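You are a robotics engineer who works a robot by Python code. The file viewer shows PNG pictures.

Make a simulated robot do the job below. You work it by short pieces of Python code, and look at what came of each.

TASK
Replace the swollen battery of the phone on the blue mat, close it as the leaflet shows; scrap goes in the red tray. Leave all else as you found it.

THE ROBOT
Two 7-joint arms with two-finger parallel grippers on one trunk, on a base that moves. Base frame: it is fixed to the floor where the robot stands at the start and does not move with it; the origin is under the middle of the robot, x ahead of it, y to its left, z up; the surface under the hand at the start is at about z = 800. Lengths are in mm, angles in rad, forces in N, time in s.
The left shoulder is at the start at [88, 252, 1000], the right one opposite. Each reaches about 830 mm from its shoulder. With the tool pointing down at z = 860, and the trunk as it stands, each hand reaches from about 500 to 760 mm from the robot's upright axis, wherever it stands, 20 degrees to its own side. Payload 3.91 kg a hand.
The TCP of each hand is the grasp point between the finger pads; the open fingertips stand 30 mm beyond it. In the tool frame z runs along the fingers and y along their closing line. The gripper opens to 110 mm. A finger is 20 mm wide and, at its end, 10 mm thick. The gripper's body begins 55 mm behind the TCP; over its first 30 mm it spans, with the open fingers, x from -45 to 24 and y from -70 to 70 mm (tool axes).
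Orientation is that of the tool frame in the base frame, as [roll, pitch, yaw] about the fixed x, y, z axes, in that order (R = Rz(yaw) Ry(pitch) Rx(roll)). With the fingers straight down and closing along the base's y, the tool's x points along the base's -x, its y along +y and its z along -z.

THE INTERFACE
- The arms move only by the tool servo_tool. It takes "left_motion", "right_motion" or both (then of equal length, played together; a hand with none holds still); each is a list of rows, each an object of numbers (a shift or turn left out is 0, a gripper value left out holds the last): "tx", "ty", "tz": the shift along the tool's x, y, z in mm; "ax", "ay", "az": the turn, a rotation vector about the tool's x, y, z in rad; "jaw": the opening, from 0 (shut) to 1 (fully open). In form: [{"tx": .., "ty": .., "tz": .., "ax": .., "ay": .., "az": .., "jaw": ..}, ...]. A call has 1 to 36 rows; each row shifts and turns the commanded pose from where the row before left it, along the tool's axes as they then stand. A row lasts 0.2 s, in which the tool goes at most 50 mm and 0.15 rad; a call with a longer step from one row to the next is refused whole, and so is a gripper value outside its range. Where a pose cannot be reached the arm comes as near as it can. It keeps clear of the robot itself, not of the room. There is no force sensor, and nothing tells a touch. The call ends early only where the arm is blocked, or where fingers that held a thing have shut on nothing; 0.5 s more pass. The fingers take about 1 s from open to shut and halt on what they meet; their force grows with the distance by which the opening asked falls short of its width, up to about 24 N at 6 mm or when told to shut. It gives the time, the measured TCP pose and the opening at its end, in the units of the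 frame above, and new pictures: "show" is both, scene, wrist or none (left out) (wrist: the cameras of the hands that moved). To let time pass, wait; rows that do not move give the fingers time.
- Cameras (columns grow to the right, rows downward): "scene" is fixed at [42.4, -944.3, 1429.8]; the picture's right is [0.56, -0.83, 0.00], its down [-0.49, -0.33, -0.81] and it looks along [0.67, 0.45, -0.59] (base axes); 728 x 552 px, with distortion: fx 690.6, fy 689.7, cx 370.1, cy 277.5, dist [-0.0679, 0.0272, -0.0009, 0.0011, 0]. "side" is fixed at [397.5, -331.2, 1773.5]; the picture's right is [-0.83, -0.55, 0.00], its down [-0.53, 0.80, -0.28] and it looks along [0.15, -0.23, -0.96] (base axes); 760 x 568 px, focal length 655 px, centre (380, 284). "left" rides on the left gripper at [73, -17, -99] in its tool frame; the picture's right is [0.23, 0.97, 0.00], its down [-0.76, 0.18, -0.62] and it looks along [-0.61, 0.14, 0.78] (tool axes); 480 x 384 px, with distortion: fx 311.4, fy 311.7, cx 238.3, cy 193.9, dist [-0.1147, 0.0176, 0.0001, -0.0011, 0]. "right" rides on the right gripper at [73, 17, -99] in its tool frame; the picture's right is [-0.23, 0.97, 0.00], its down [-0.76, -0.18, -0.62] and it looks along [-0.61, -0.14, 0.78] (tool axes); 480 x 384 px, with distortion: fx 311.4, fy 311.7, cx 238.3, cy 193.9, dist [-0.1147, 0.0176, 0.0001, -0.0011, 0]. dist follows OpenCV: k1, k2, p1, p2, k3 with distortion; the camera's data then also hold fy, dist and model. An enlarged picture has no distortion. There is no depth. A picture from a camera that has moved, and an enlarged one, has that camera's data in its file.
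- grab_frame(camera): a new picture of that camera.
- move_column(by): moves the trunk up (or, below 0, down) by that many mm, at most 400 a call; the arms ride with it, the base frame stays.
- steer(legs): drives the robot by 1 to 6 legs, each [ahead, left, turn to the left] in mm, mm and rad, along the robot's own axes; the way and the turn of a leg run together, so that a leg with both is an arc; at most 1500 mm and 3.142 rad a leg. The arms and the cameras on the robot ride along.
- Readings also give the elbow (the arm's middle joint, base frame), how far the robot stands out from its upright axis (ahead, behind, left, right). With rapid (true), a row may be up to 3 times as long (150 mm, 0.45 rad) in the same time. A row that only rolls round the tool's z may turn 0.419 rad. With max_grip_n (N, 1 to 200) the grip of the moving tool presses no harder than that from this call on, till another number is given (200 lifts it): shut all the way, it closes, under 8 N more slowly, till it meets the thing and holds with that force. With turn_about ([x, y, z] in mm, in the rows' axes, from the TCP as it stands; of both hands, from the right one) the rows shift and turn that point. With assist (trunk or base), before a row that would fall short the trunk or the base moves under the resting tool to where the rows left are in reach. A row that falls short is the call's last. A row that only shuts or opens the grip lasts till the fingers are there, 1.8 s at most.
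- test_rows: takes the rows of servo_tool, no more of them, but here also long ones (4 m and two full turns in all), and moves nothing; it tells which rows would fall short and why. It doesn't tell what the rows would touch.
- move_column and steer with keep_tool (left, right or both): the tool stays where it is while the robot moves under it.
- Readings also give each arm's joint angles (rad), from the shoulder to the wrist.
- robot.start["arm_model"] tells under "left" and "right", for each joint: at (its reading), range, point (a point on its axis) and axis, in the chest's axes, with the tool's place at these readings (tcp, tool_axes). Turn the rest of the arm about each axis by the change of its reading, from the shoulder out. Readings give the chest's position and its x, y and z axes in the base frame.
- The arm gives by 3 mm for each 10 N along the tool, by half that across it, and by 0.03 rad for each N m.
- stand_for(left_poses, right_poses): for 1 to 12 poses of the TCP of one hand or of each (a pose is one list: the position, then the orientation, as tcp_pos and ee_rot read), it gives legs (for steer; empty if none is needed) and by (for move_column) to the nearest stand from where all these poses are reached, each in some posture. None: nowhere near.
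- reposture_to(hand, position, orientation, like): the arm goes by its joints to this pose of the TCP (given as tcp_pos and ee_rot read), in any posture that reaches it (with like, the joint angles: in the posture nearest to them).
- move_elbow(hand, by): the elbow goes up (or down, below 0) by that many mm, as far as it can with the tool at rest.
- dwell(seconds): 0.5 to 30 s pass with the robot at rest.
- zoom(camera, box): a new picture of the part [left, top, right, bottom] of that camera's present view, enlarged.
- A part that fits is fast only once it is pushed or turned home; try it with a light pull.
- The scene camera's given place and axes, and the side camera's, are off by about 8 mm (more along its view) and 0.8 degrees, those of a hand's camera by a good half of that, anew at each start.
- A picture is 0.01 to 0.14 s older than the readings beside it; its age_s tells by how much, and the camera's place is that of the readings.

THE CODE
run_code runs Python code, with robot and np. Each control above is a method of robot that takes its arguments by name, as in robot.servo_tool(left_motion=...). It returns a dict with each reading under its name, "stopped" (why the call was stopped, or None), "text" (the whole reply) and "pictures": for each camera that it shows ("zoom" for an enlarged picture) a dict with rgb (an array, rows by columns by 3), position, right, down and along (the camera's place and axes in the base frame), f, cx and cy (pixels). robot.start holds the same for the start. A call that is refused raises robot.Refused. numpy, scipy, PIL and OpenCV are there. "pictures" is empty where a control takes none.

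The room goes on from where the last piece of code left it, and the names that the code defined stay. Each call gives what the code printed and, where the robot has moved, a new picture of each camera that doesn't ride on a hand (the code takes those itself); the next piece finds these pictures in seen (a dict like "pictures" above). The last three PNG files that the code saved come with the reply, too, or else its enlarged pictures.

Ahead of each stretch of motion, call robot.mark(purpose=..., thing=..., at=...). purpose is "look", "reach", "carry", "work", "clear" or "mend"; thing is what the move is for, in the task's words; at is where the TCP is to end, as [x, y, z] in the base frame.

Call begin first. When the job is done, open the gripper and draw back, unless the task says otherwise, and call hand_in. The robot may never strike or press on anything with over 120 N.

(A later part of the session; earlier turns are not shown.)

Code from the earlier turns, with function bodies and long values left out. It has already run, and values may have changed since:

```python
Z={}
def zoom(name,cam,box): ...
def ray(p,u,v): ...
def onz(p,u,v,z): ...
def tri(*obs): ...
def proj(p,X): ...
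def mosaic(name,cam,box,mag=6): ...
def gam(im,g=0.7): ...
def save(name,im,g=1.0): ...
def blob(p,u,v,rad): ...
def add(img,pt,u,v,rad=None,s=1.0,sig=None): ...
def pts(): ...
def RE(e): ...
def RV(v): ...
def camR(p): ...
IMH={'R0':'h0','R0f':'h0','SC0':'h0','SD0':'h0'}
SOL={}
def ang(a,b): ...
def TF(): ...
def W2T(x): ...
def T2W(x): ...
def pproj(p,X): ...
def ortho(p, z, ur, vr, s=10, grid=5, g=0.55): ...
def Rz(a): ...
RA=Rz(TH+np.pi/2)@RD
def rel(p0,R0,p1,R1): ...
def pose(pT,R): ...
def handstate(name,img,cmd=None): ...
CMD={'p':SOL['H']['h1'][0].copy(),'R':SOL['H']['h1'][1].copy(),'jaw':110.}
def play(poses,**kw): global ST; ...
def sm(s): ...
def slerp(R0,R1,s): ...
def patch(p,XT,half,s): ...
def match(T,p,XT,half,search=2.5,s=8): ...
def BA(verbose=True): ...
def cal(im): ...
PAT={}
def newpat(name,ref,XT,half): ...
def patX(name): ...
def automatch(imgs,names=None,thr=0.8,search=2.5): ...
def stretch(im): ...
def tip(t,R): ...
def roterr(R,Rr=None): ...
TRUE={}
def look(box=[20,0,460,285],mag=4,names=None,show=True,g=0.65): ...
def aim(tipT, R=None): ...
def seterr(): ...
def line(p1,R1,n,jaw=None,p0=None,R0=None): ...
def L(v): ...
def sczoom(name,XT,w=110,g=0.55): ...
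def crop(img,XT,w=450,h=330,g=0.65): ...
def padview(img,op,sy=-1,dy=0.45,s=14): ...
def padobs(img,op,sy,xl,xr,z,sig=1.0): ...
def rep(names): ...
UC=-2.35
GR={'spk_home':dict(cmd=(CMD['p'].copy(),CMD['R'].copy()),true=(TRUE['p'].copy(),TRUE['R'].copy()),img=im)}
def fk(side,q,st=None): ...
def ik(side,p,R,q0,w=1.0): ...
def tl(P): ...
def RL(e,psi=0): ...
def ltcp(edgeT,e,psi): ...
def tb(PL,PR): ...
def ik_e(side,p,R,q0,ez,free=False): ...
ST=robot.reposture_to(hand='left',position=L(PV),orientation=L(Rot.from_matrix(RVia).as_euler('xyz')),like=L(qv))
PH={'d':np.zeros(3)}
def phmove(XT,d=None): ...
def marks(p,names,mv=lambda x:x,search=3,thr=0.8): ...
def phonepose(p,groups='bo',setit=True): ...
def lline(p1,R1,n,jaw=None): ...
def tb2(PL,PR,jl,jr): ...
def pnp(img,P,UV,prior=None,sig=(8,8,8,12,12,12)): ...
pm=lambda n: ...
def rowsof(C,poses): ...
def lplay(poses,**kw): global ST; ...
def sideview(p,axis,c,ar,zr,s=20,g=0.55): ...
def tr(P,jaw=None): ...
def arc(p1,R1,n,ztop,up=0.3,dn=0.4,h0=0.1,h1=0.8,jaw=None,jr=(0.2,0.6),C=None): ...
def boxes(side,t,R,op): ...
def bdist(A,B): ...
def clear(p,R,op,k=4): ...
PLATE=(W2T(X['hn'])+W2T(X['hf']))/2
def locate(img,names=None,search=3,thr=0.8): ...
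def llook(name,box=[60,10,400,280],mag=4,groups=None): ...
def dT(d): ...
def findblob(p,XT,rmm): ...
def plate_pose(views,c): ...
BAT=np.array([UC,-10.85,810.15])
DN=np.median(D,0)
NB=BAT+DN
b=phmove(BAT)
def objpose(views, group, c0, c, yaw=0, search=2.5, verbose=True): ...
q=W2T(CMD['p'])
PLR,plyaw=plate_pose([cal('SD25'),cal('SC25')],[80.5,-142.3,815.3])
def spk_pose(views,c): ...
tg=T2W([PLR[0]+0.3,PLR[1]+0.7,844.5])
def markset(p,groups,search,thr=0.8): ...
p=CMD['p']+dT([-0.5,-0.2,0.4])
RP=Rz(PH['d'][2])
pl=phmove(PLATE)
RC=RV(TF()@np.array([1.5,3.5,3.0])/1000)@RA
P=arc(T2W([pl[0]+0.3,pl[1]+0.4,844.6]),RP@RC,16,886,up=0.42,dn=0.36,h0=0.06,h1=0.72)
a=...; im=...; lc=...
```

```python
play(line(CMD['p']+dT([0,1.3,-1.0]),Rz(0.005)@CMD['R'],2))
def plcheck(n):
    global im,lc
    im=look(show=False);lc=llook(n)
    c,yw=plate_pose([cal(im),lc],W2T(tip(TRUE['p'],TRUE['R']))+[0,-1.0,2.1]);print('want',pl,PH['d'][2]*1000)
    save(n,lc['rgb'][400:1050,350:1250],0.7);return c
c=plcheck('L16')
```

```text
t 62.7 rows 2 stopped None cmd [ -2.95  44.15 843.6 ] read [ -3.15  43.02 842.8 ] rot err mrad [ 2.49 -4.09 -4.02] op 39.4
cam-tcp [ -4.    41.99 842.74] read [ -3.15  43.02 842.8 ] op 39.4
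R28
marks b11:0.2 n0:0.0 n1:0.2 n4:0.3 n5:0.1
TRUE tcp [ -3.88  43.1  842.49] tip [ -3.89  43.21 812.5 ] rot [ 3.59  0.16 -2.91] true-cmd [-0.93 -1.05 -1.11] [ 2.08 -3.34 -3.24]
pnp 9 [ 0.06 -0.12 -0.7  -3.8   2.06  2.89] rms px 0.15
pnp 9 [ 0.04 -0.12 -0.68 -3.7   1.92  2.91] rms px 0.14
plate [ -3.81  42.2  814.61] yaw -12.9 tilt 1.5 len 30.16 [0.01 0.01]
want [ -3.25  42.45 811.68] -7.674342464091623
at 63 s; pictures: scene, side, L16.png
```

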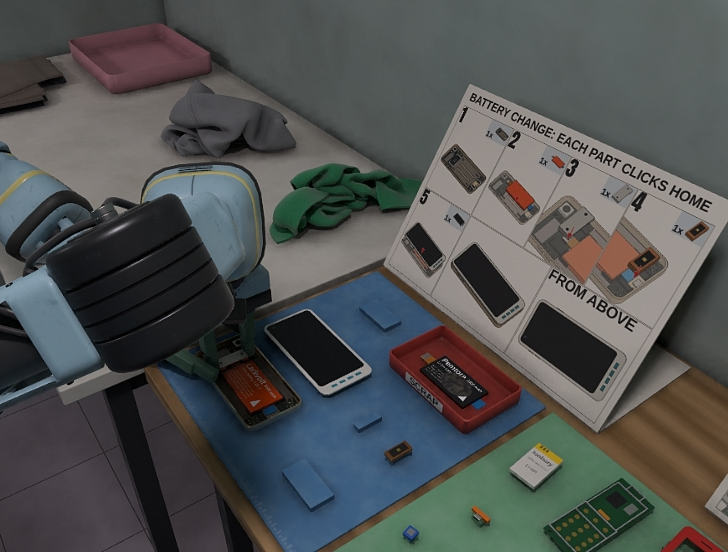

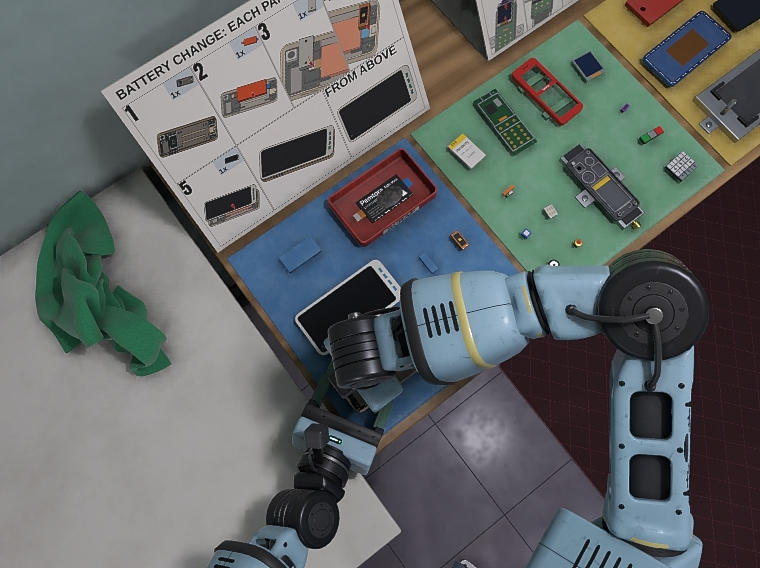

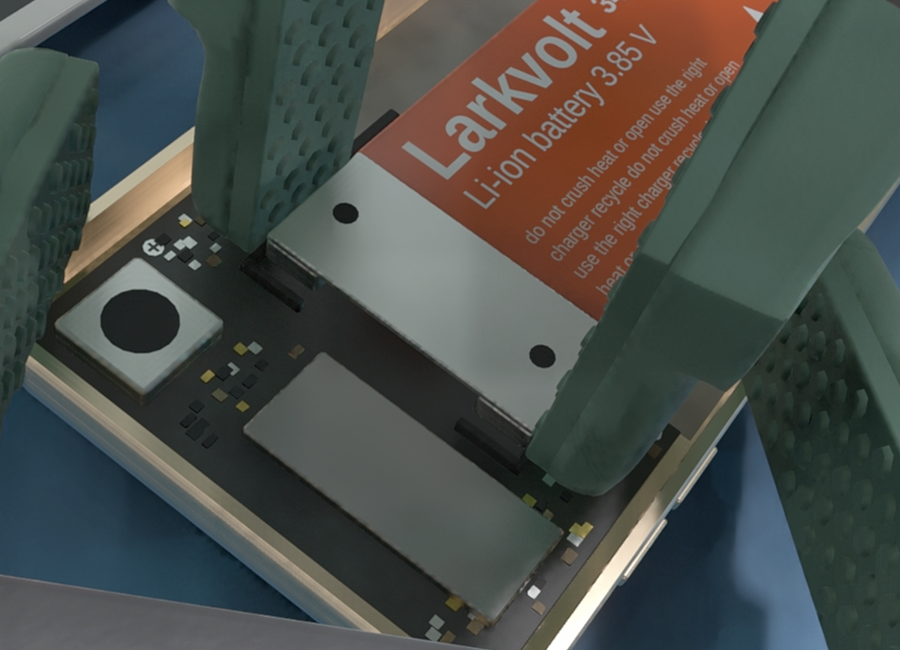

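```python
p0=CMD['p'];R=Rz(0.002)@CMD['R']
play([(p0+dT([0.4,0.2,-z]),R,None) for z in(0.4,1.3,2.5)])
c=plcheck('L17')
```

```text
t 63.5 rows 3 stopped None cmd [ -2.55  44.35 841.1 ] read [ -4.56  44.32 841.9 ] rot err mrad [ 0.49 -4.09 -6.02] op 39.4
cam-tcp [ -3.29  44.5  841.48] read [ -4.56  44.32 841.9 ] op 39.4
R29
marks b11:0.3 n0:0.0 n1:0.1 n4:0.2 n5:0.1
TRUE tcp [ -3.44  44.26 841.24] tip [ -3.46  44.31 811.24] rot [ 1.75  0.71 -2.3 ] true-cmd [-0.89 -0.09  0.14] [ 0.24 -2.79 -4.63]
pnp 9 [ 0.04 -0.18 -0.66 -3.37  2.02  3.83] rms px 0.15
pnp 9 [ 0.03 -0.18 -0.66 -3.39  1.99  3.81] rms px 0.14
plate [ -3.38  43.31 813.35] yaw -12.3 tilt 1.0 len 30.15 [0.02 0.02]
want [ -3.25  42.45 811.68] -7.674342464091623
at 64 s; pictures: scene, side, L17.png
```

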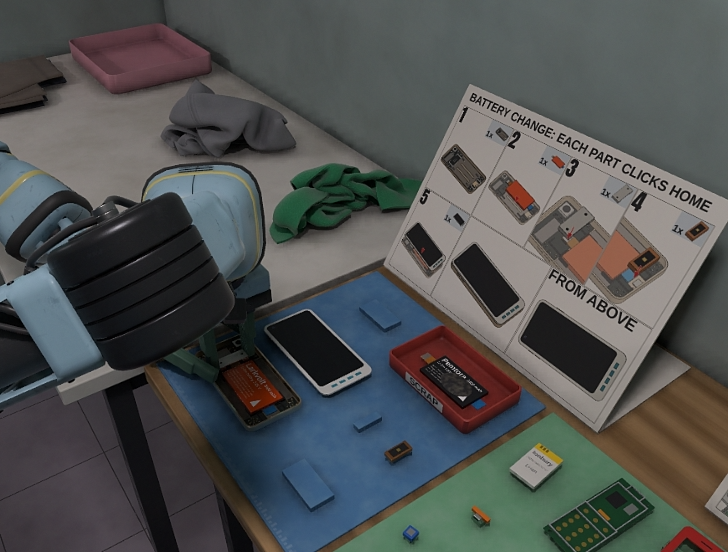

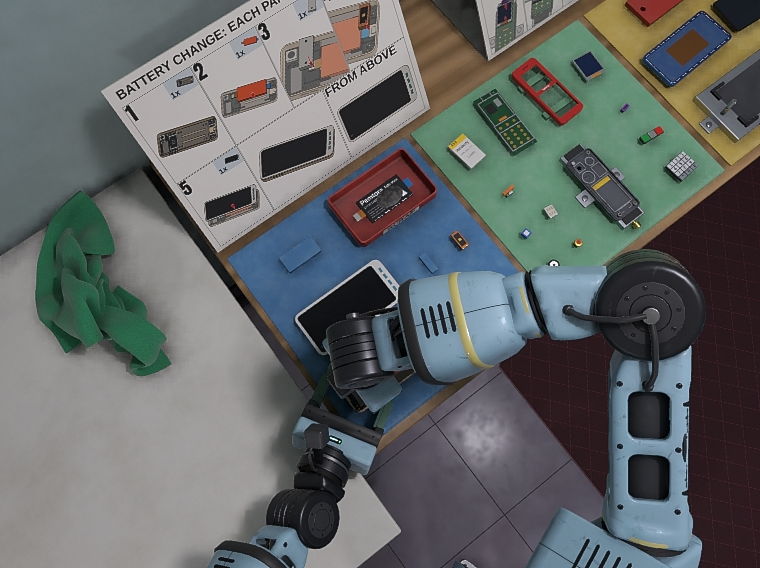

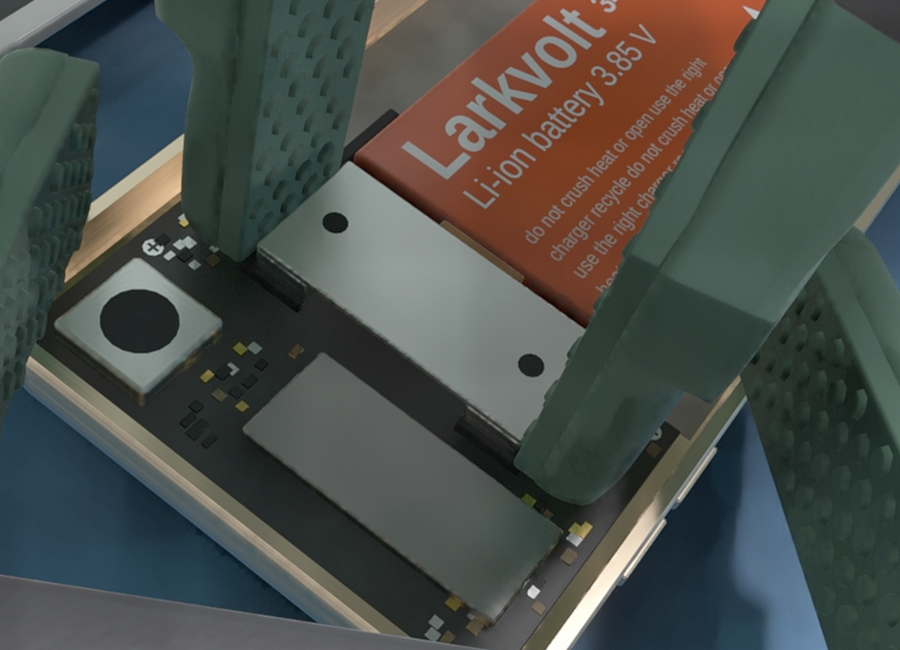

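```python
p0=CMD['p']
play([(p0+dT([0,-0.6,0.1]),CMD['R'],None),(p0+dT([0,-0.9,-0.1]),CMD['R'],None)])
c=plcheck('L18')
```

```text
t 64.2 rows 2 stopped None cmd [ -2.55  43.45 841.  ] read [ -2.69  44.13 841.6 ] rot err mrad [ 2.49 -4.09 -6.02] op 39.4
cam-tcp [ -3.02  41.2  839.27] read [ -2.69  44.13 841.6 ] op 39.4
R30
marks b11:0.0 n0:0.0 n1:0.3 n4:0.3 n5:0.2
TRUE tcp [ -2.79  43.34 840.85] tip [ -2.82  43.47 810.85] rot [ 4.07  1.09 -2.47] true-cmd [-0.23 -0.1  -0.15] [ 2.56 -2.4  -4.8 ]
pnp 9 [-0.02 -0.09 -0.65 -3.69  1.75  3.07] rms px 0.16
pnp 9 [-0.04 -0.09 -0.63 -3.58  1.69  3.12] rms px 0.15
plate [ -2.75  42.47 812.94] yaw -12.3 tilt 0.4 len 30.16 [0.01 0.01]
want [ -3.25  42.45 811.68] -7.674342464091623
at 64 s; pictures: scene, side, L18.png
```

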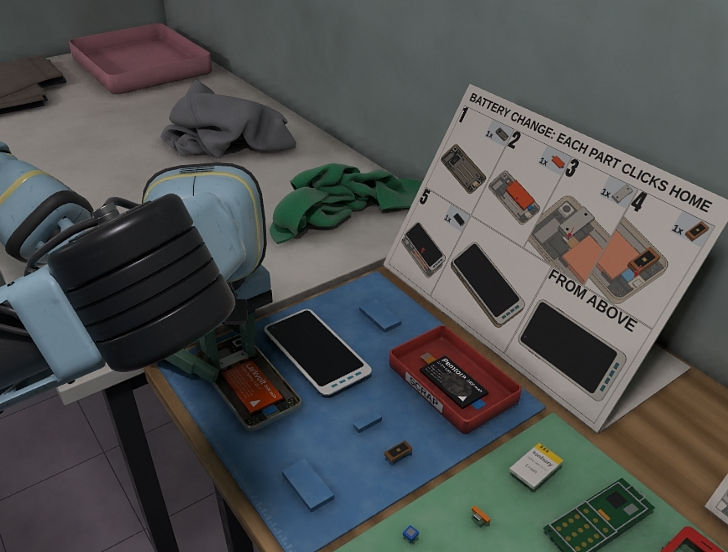

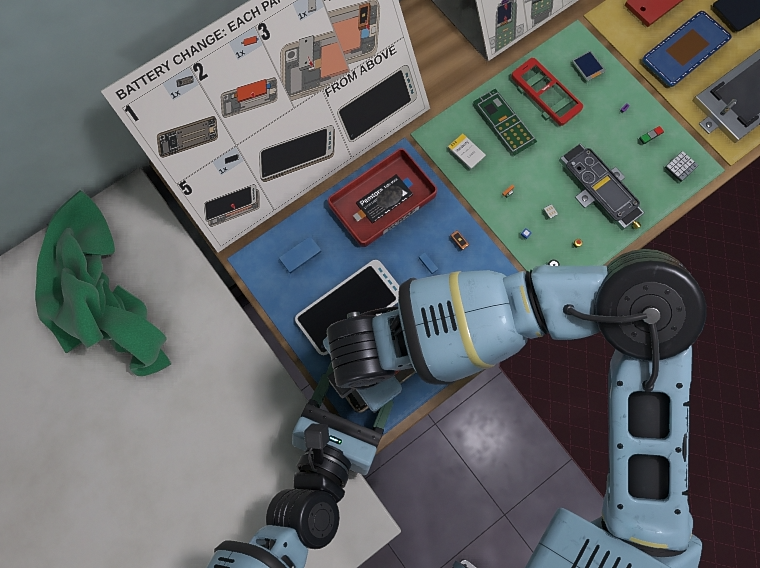

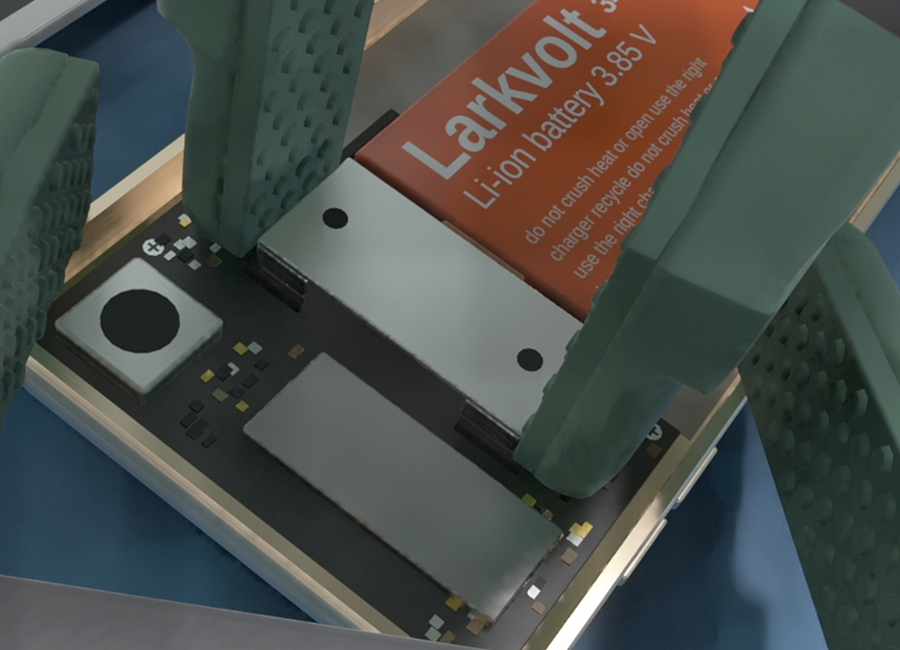

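```python
robot.mark(purpose='work',thing='cover plate: press it home',at=L(T2W([pl[0],pl[1]+1,839.6])))
p0=CMD['p']
play([(p0+dT([-0.4,0,-z]),CMD['R'],None) for z in(0.1,0.8,2.0,3.3,4.2)])
c=plcheck('L19')
```

```text
t 65.3 rows 5 stopped None cmd [ -2.95  43.45 836.8 ] read [ -4.39  43.53 839.5 ] rot err mrad [ 5.49 -0.91 -8.02] op 39.4
cam-tcp [ -2.96  43.18 839.72] read [ -4.39  43.53 839.5 ] op 39.4
R31
marks b11:0.0 n0:0.1 n1:0.4 n4:0.3 n5:0.4
TRUE tcp [ -3.25  43.47 839.63] tip [ -3.33  43.69 809.63] rot [ 7.38  2.74 -4.03] true-cmd [-0.3   0.02  2.83] [ 5.86 -0.75 -6.36]
pnp 9 [-0.06 -0.11 -0.67 -3.47  1.9   4.46] rms px 0.15
pnp 9 [-0.07 -0.11 -0.65 -3.39  1.82  4.48] rms px 0.14
plate [ -3.27  42.71 811.69] yaw -14.4 tilt -0.1 len 30.16 [0.01 0.01]
want [ -3.25  42.45 811.68] -7.674342464091623
at 65 s; pictures: scene, side, L19.png
```

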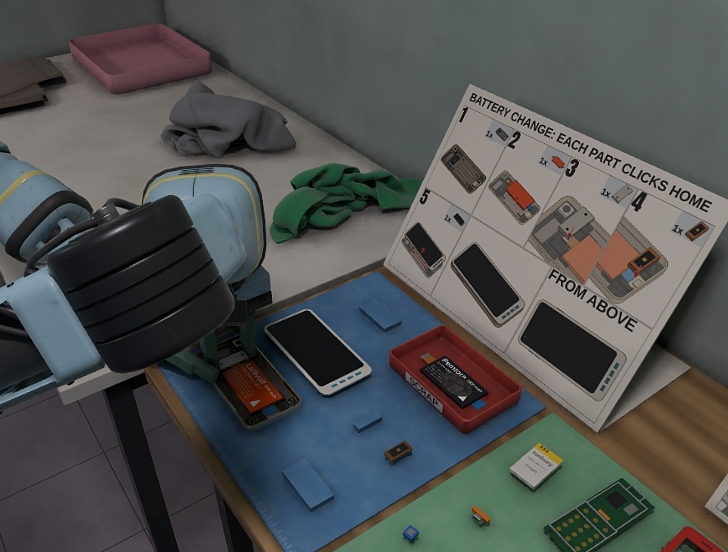

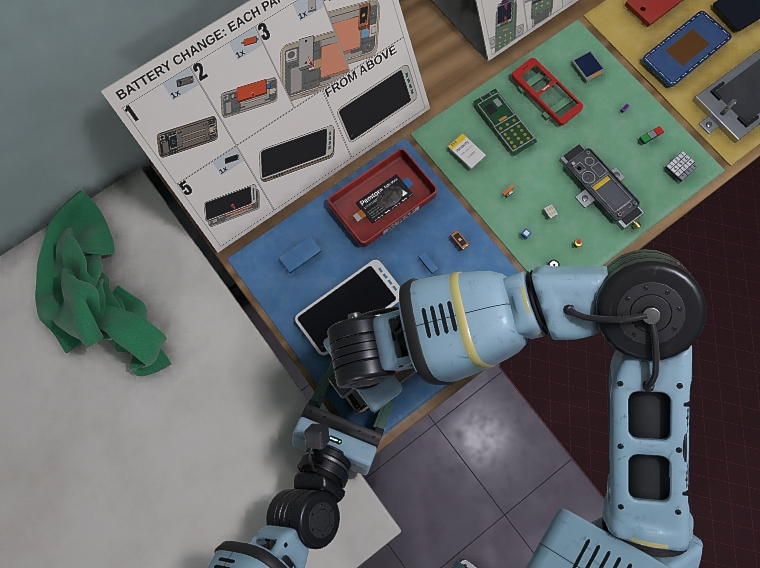

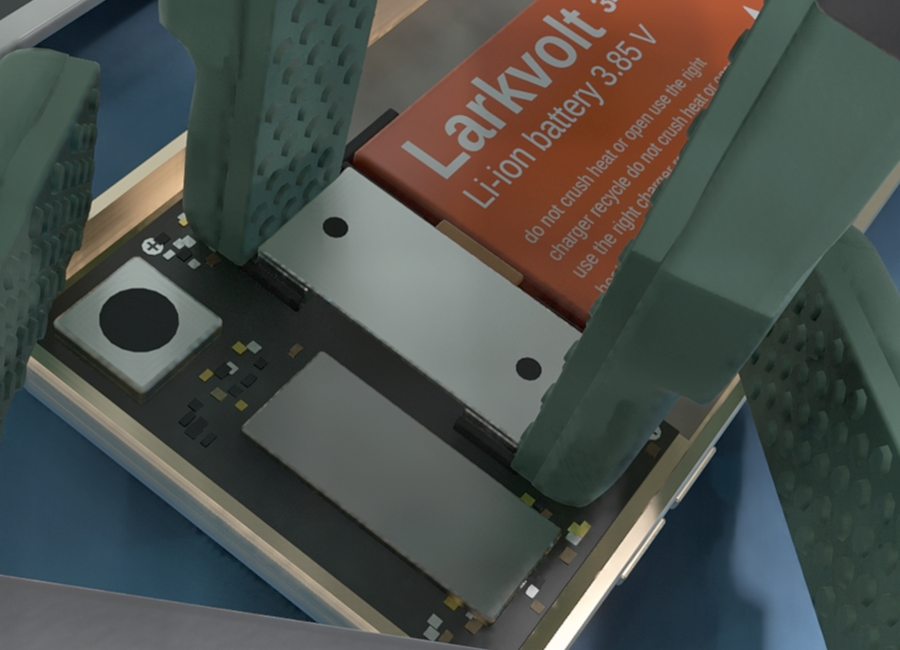

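```python
robot.mark(purpose='work',thing='cover plate: light pull to check it',at=L(T2W([pl[0],pl[1]+1,839.7])))
q=W2T(CMD['p']);play(line(T2W([q[0],q[1],841.1]),CMD['R'],3))
c=plcheck('L20')
```

```text
t 66.4 rows 3 stopped None cmd [ -2.95  43.45 841.1 ] read [ -2.65  43.72 841.5 ] rot err mrad [ 1.49  0.09 -5.01] op 39.4
cam-tcp [ -2.73  43.06 840.91] read [ -2.65  43.72 841.5 ] op 39.4
R32
marks b11:0.2 n0:0.1 n1:0.3 n4:0.3 n5:0.3
TRUE tcp [ -3.1   43.92 840.67] tip [ -3.18  44.   810.67] rot [ 2.48  2.6  -2.17] true-cmd [-0.14  0.48 -0.43] [ 0.97 -0.89 -4.5 ]
pnp 9 [-0.05 -0.09 -0.68 -3.66  2.04  3.54] rms px 0.15
pnp 9 [-0.04 -0.09 -0.69 -3.68  2.06  3.5 ] rms px 0.14
plate [ -3.13  42.96 812.83] yaw -12.6 tilt 0.4 len 30.15 [0. 0.]
want [ -3.25  42.45 811.68] -7.674342464091623
at 66 s; pictures: scene, side, L20.png
```

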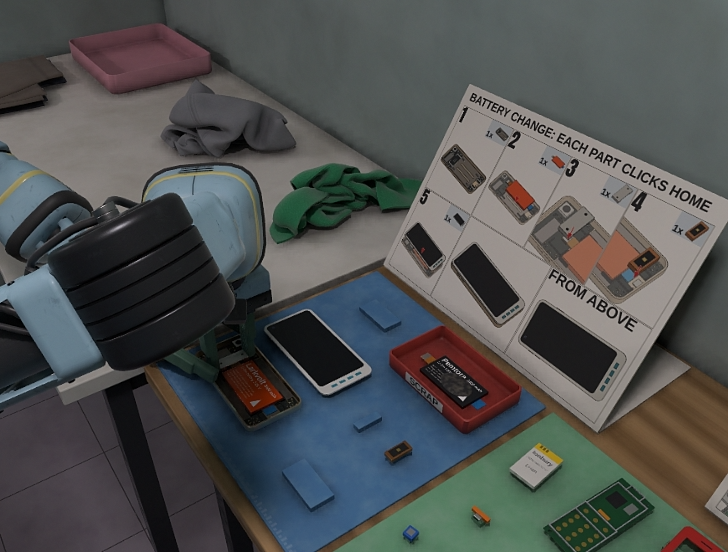

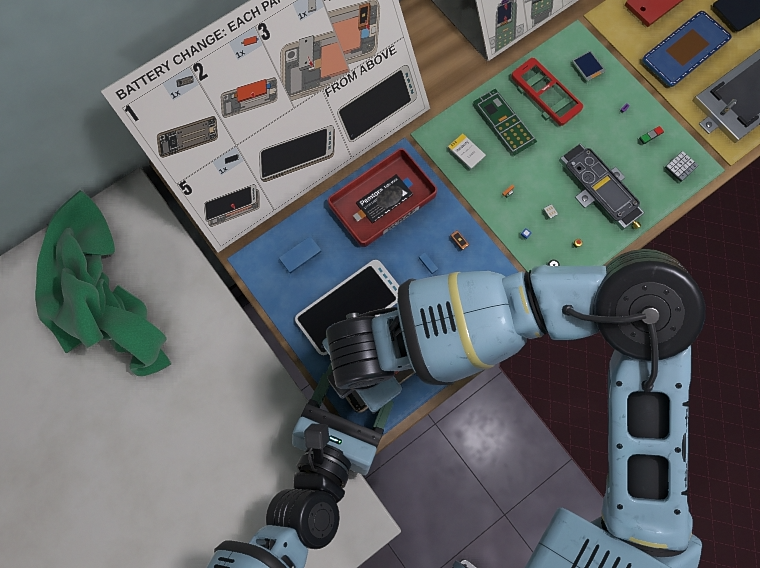

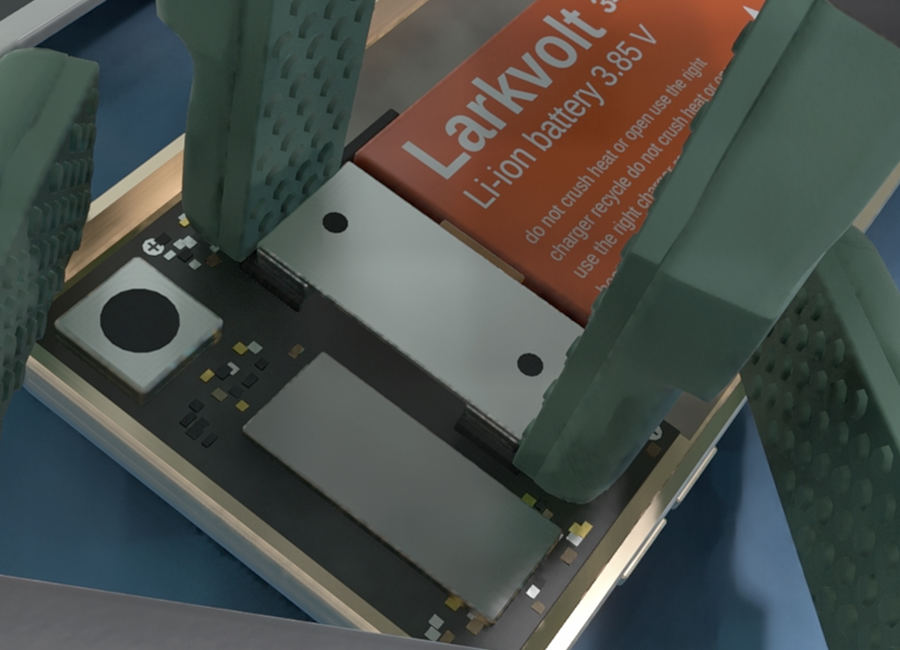

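```python
for r_,l_ in(('R10','L4c'),('R11','L5c'),('R12','L6c')):
    plate_pose([cal(r_),Z[l_]],phmove(PLATE,GR['pl_home']['ph']))
print(phmove(PLATE,GR['pl_home']['ph']),GR['pl_home']['ph'][2]*1000)
save('v1',np.vstack([sideview(Z[k],'v',vv,(-30,25),(803,815),s=24) for k,vv in(('L6c',51.4),('L19c',51.45),('L20c',51.45))]))
```

```text
plate [ -3.01  42.38 811.68] yaw -9.0 tilt -0.5 len 30.06 [0. 0.]
plate [ -2.97  42.37 811.67] yaw -9.2 tilt -2.2 len 30.09 [0.02 0.02]
plate [ -2.96  42.36 811.63] yaw -8.9 tilt -0.3 len 30.1 [0.01 0.01]
[ -3.    42.41 811.68] -7.122956600940322
at 66 s; pictures: v1.png
```

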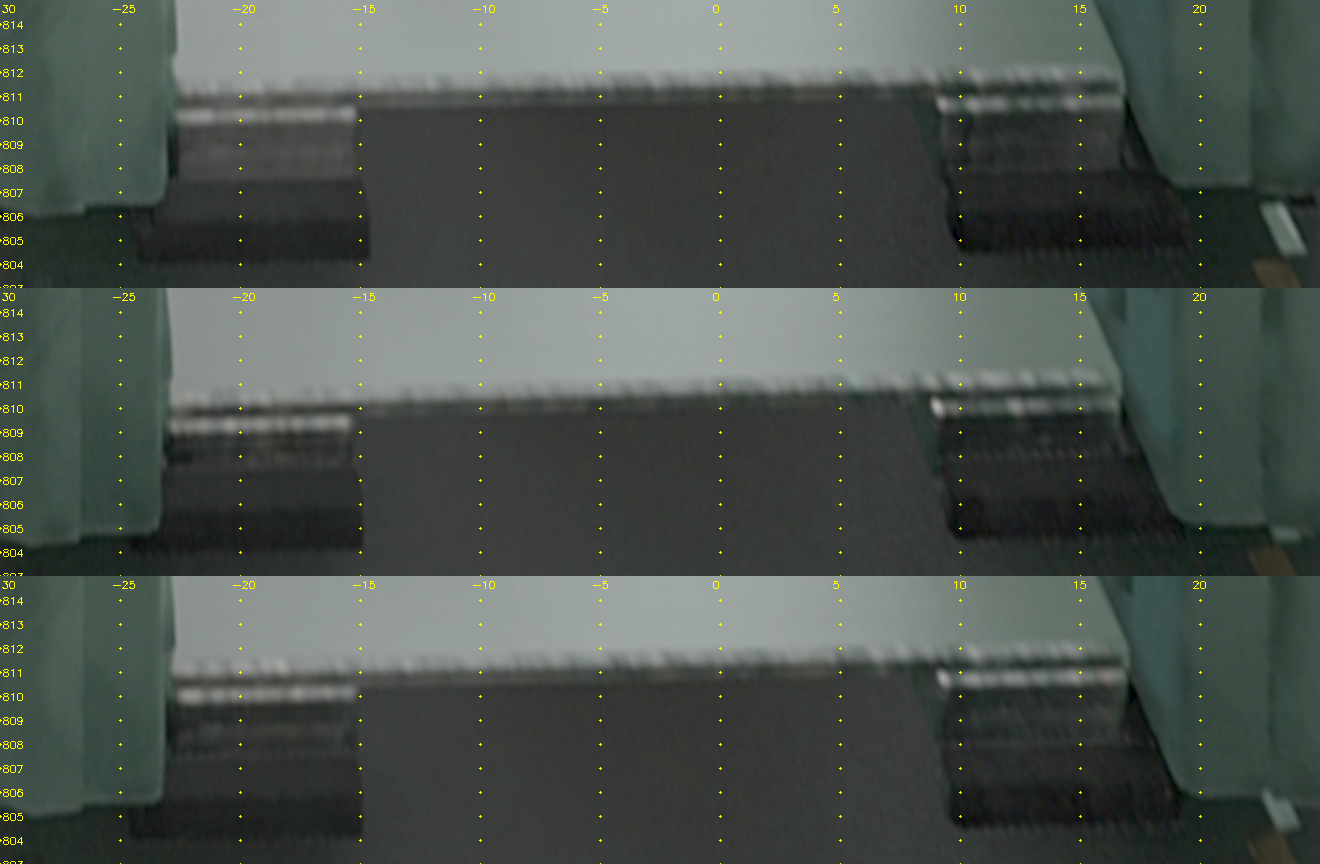

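```python
V=[Z['L9c'],cal('R16'),cal('SD14'),cal('SC13')]
save('v1',np.vstack([np.hstack([stretch(ortho(p,808.5,(4,25),(14,56),s=20,grid=2,g=0.6)) for p in V[i:i+2]]) for i in(0,2)]))
for p in V: print(W2T(p['position']))
```

```text
[-35.02 131.89 932.54]
[-19.89 -77.3  927.71]
[-117.49  109.01 1772.26]
[-247.87 -589.3  1426.85]
at 66 s; pictures: v1.png
```

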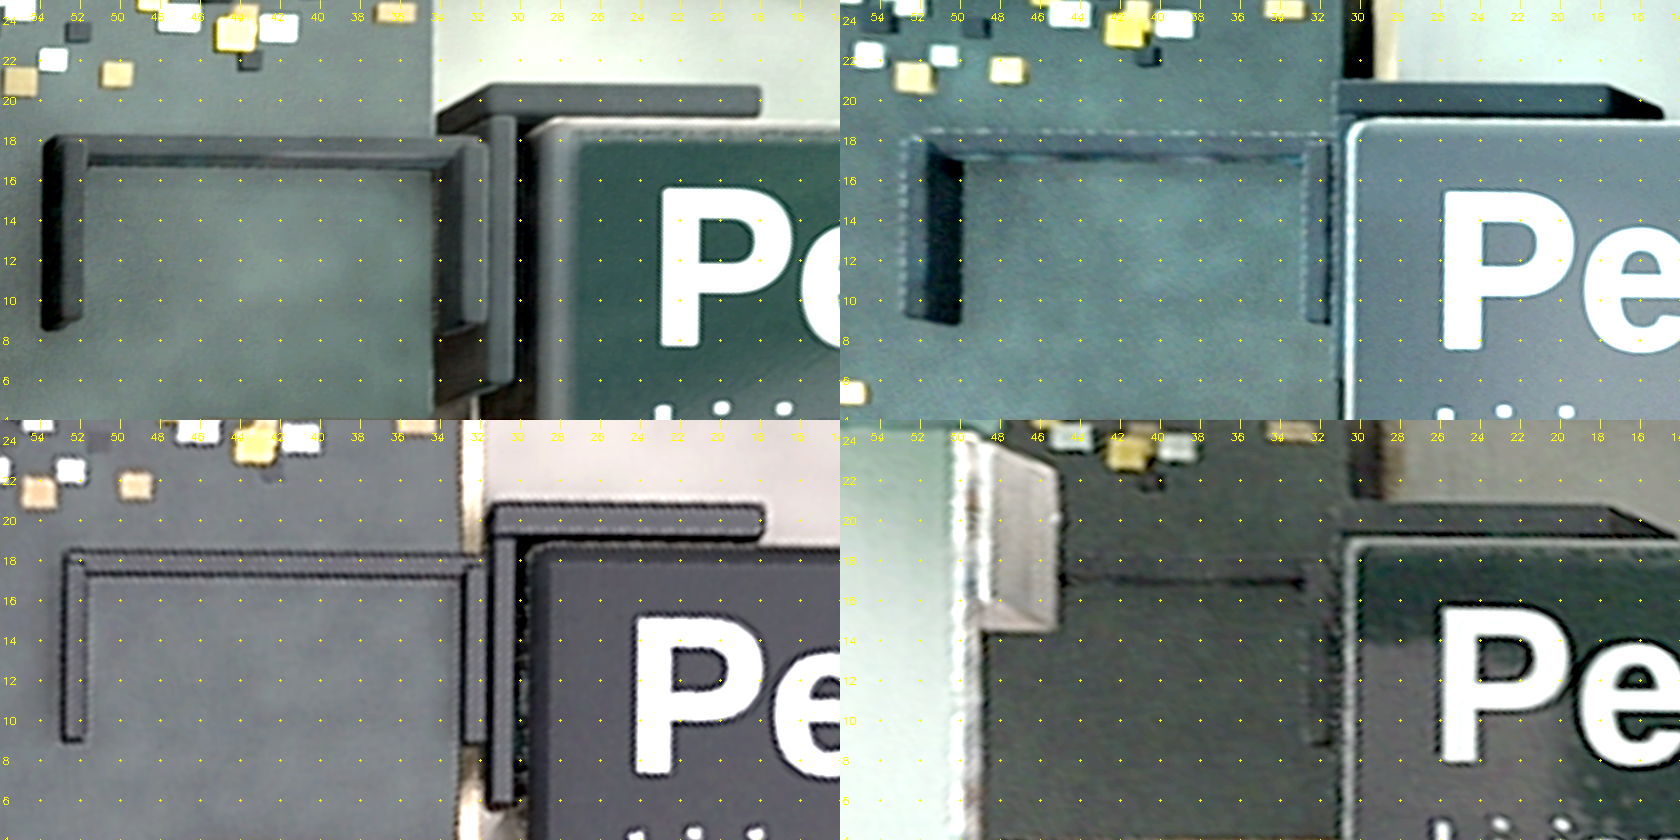

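```python
robot.mark(purpose='mend',thing='cover plate: grip it higher so the press reaches it',at=L(T2W([pl[0],pl[1]+1,840.6])))
p=CMD['p']+dT([0,-0.4,-0.1])
play([(p,CMD['R'],None),(p,CMD['R'],43.6)])
im=look(show=False);lc=llook('L21')
c,yw=plate_pose([cal(im),lc],pl+[0,0,0.4]);print('want',pl,PH['d'][2]*1000)
save('L21',lc['rgb'][400:1050,350:1250],0.7)
```

```text
t 67.3 rows 2 stopped None cmd [ -2.95  43.05 841.  ] read [ -2.14  43.16 839.8 ] rot err mrad [ 1.51 -2.9   4.98] op 43.5
cam-tcp [ -2.54  44.07 839.93] read [ -2.14  43.16 839.8 ] op 43.5
R33
marks b11:0.3 n0:0.1 n1:0.6 n4:0.4 n5:0.6 r3:0.9
TRUE tcp [ -3.24  43.44 839.18] tip [ -3.27  43.55 809.18] rot [3.61 0.72 5.24] true-cmd [-0.29  0.39 -1.82] [ 2.12 -2.78  2.91]
pnp 10 [-0.09 -0.11 -0.65 -3.42  2.22  4.4 ] rms px 0.15
pnp 10 [-0.1  -0.12 -0.63 -3.35  2.2   4.41] rms px 0.13
plate [ -3.28  42.59 812.88] yaw -11.7 tilt -0.4 len 30.11 [0. 0.]
want [ -3.25  42.45 811.68] -7.674342464091623
at 67 s; pictures: scene, side, L21.png
```

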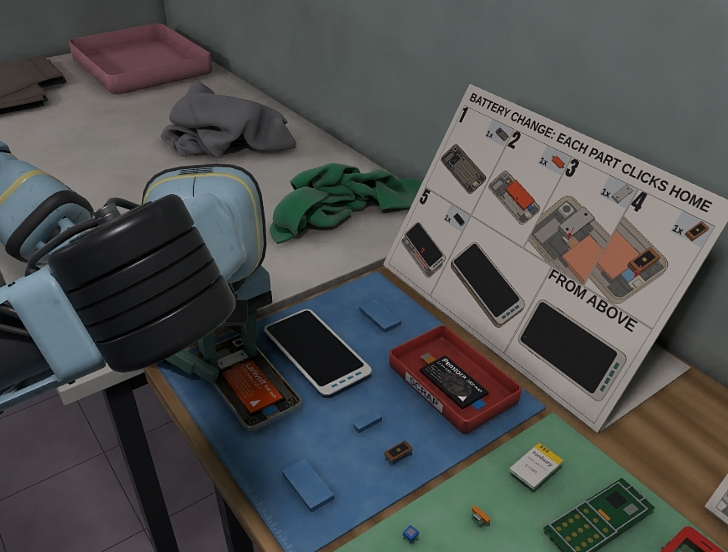

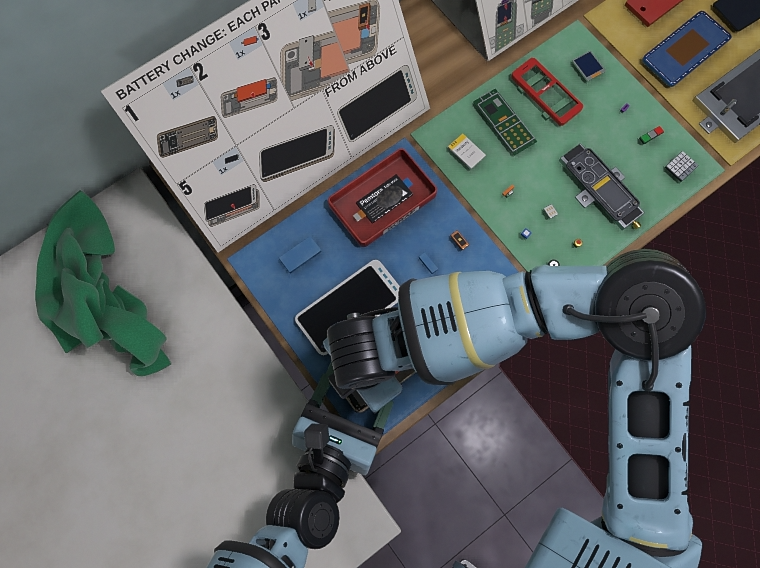

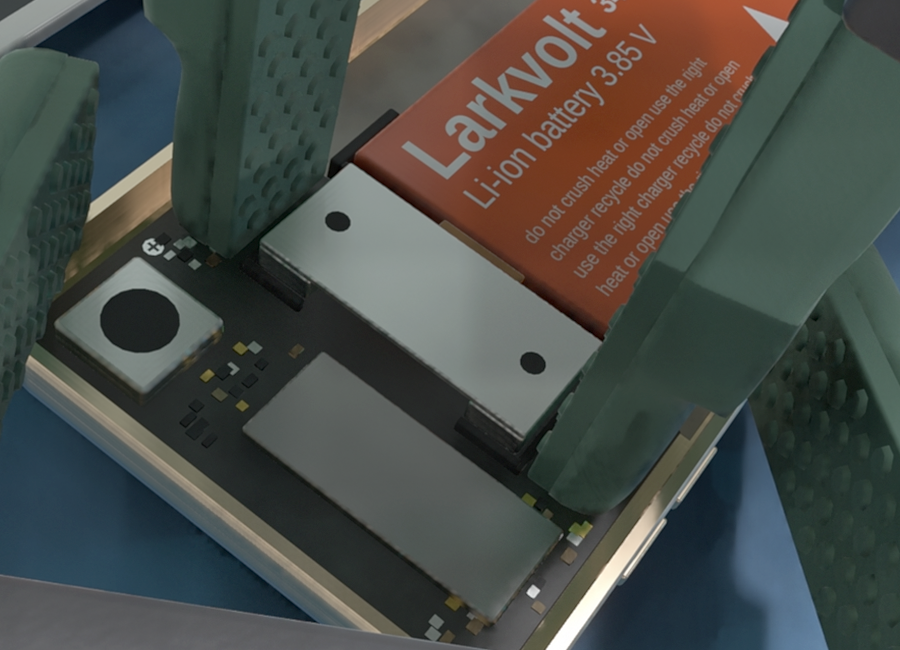

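```python
objpose([cal(im),lc],'n',NB,phmove(BAT),PH['d'][2]);print(phmove(BAT))
robot.mark(purpose='work',thing='cover plate: press it home with the fingertips',at=L(T2W([pl[0],pl[1],842.7])))
R=RP@RC
f=lambda z:T2W([pl[0]+0.3,pl[1]+0.1,z])
play([(f(844),R,None),(f(847.8),R,None),(f(847.8),R,20),(f(845),R,None),(f(842.5),R,None),(f(840.3),R,None),(f(838.7),R,None)])
im=look(show=False);lc=llook('L22')
save('L22',lc['rgb'][400:1050,350:1250],0.7)
save('v1',np.vstack([sideview(Z[k],'v',vv,(-30,25),(803,815),s=24) for k,vv in(('L6c',51.4),('L21c',51.45),('L22c',51.45))]))
```

```text
part [4, 7] centre [ -3.81 -11.2  810.16] rot mrad [ 0.26  0.17 -8.96] rms 0.14
[ -3.78 -11.22 810.15]
t 69.7 rows 7 stopped None cmd [ -2.95  42.55 838.7 ] read [ -3.31  43.17 842.1 ] rot err mrad [ 2.46 -6.1  -1.03] op 20.4
cam-tcp [ -2.55  42.09 842.29] read [ -3.31  43.17 842.1 ] op 20.4
R34
marks b6:0.4 b7:0.1 b8:0.3 b11:0.1 n0:0.1 n1:0.3 n4:0.4 n5:0.5 d3:0.0
TRUE tcp [ -2.95  42.05 842.47] tip [ -2.84  42.15 812.47] rot [ 3.54 -3.66 -2.98] true-cmd [ 0.01 -0.5   3.77] [ 2.01 -7.16  1.69]
pnp 10 [ 0.36 -0.31 -0.82 -3.65  4.86  3.5 ] rms px 0.12
pnp 10 [ 0.36 -0.31 -0.79 -3.54  4.83  3.5 ] rms px 0.11
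at 70 s; pictures: scene, side, L22.png, v1.png
```

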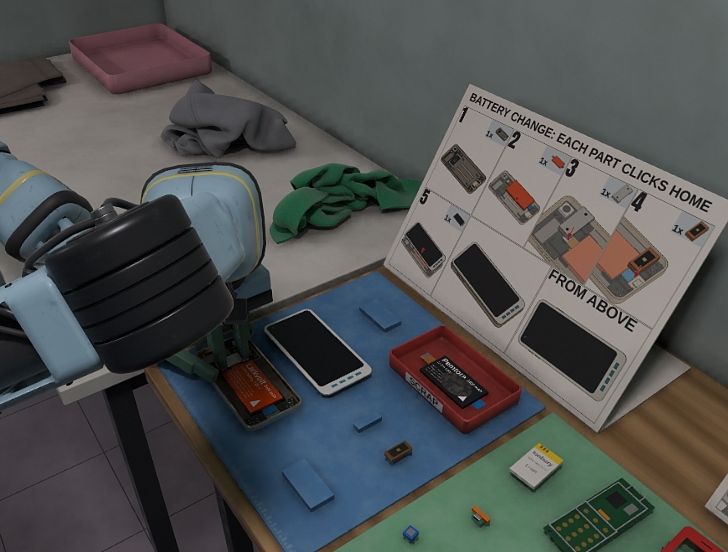

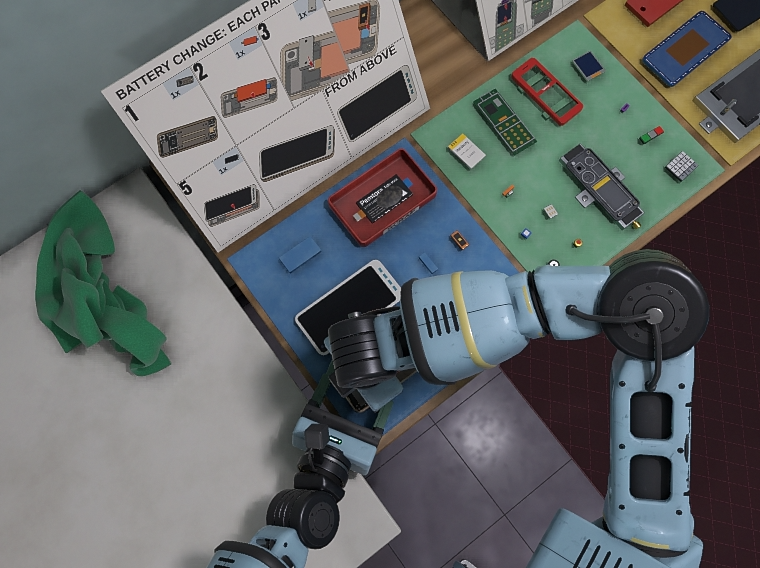

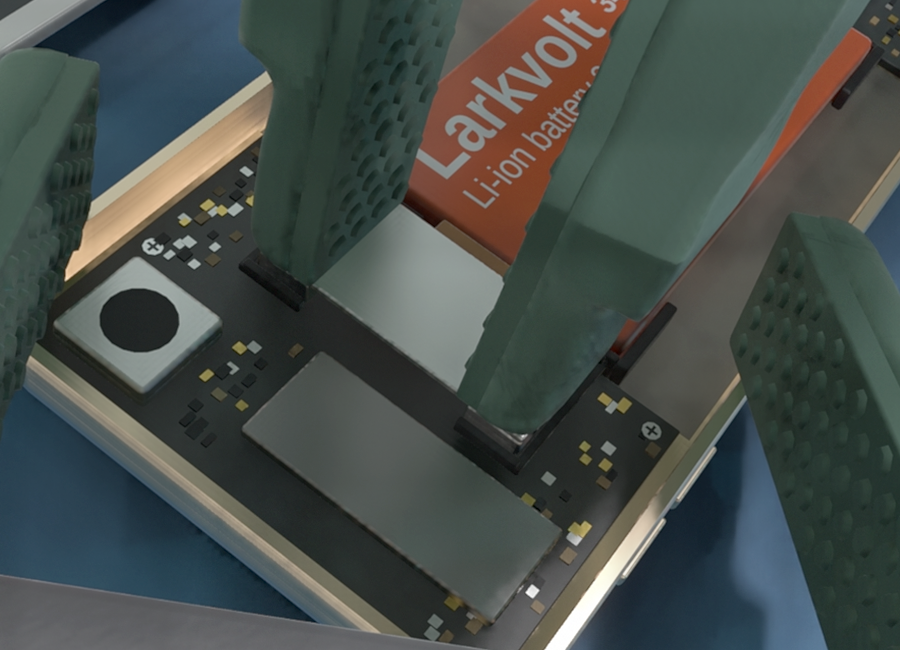

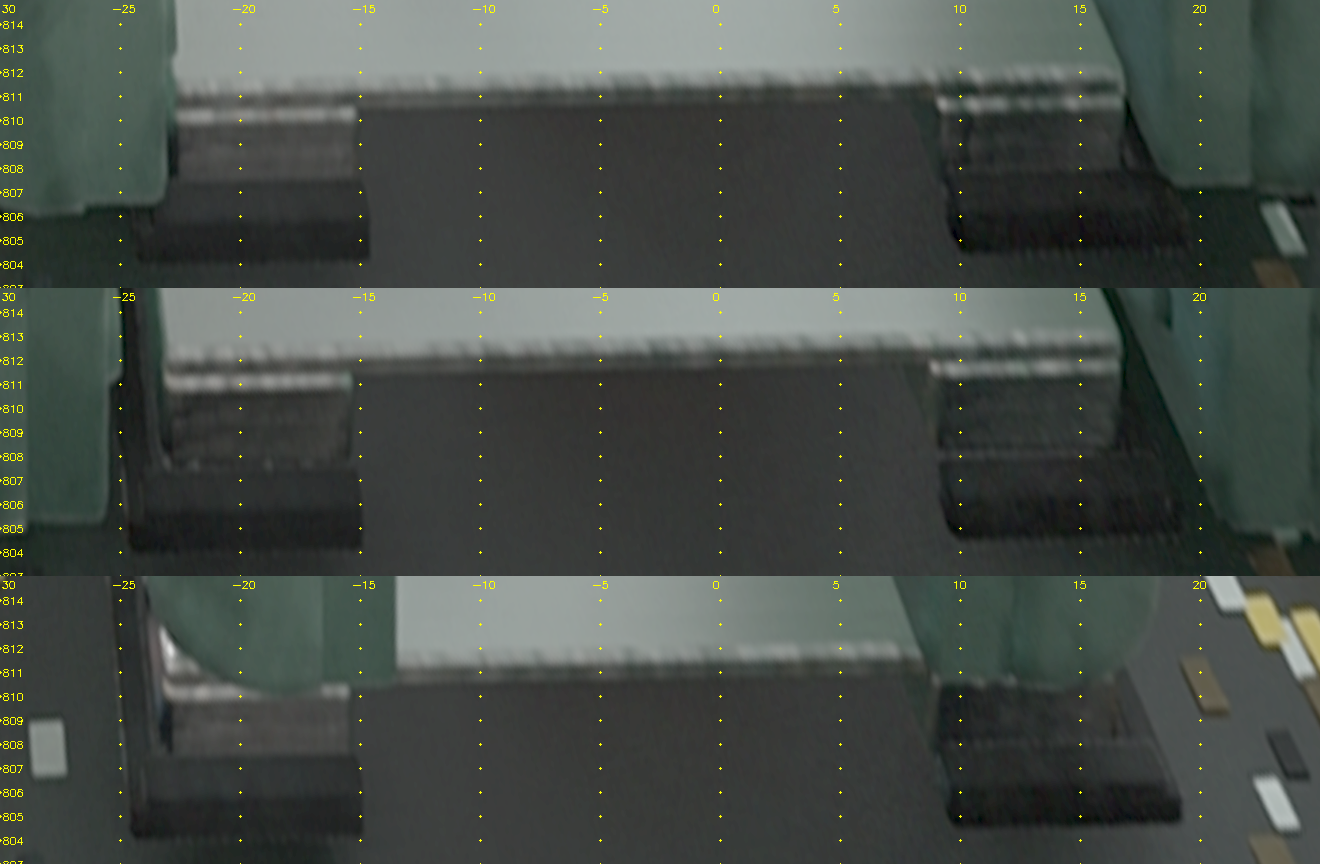

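```python
robot.mark(purpose='clear',thing='cover plate',at=L(f(858)))
play(line(f(858),CMD['R'],4))
im=look(show=False);lc=llook('L23');a=sczoom('SC35',[0,42,815])
c,yw=plate_pose([cal(im),cal('SC35')],pl);print('want',pl,PH['d'][2]*1000)
save('L23',lc['rgb'][400:1050,350:1250],0.7);save('v2',crop(im,[UC,42,814],500,330))
save('v1',np.vstack([sideview(Z[k],'v',vv,(-30,25),(803,815),s=24) for k,vv in(('L6c',51.4),('L23c',51.45))]))
```

```text
t 70.9 rows 4 stopped None cmd [ -2.95  42.55 858.  ] read [ -3.29  42.23 857.3 ] rot err mrad [ 2.47 -4.1  -1.02] op 20.4
cam-tcp [ -4.4   41.59 856.18] read [ -3.29  42.23 857.3 ] op 20.4
R35
marks b6:0.5 b7:0.0 b8:0.1 b9:0.5 b11:0.1 n0:0.0 n1:0.3 n4:0.3 n5:0.4 r3:0.3 d3:0.0
TRUE tcp [ -3.26  41.78 855.95] tip [ -3.22  41.93 825.96] rot [ 4.94 -1.11 -3.22] true-cmd [-0.3  -0.77 -2.05] [ 3.42 -4.61  1.44]
pnp 11 [ 0.45 -0.21 -0.79 -3.65  5.19  2.6 ] rms px 0.14
pnp 11 [ 0.45 -0.21 -0.78 -3.6   5.13  2.59] rms px 0.13
plate [ -3.53  41.53 812.33] yaw 14.8 tilt -1.4 len 29.0 [0.55 0.55]
want [ -3.25  42.45 811.68] -7.674342464091623
at 71 s; pictures: scene, side, L23.png, v2.png, v1.png
```

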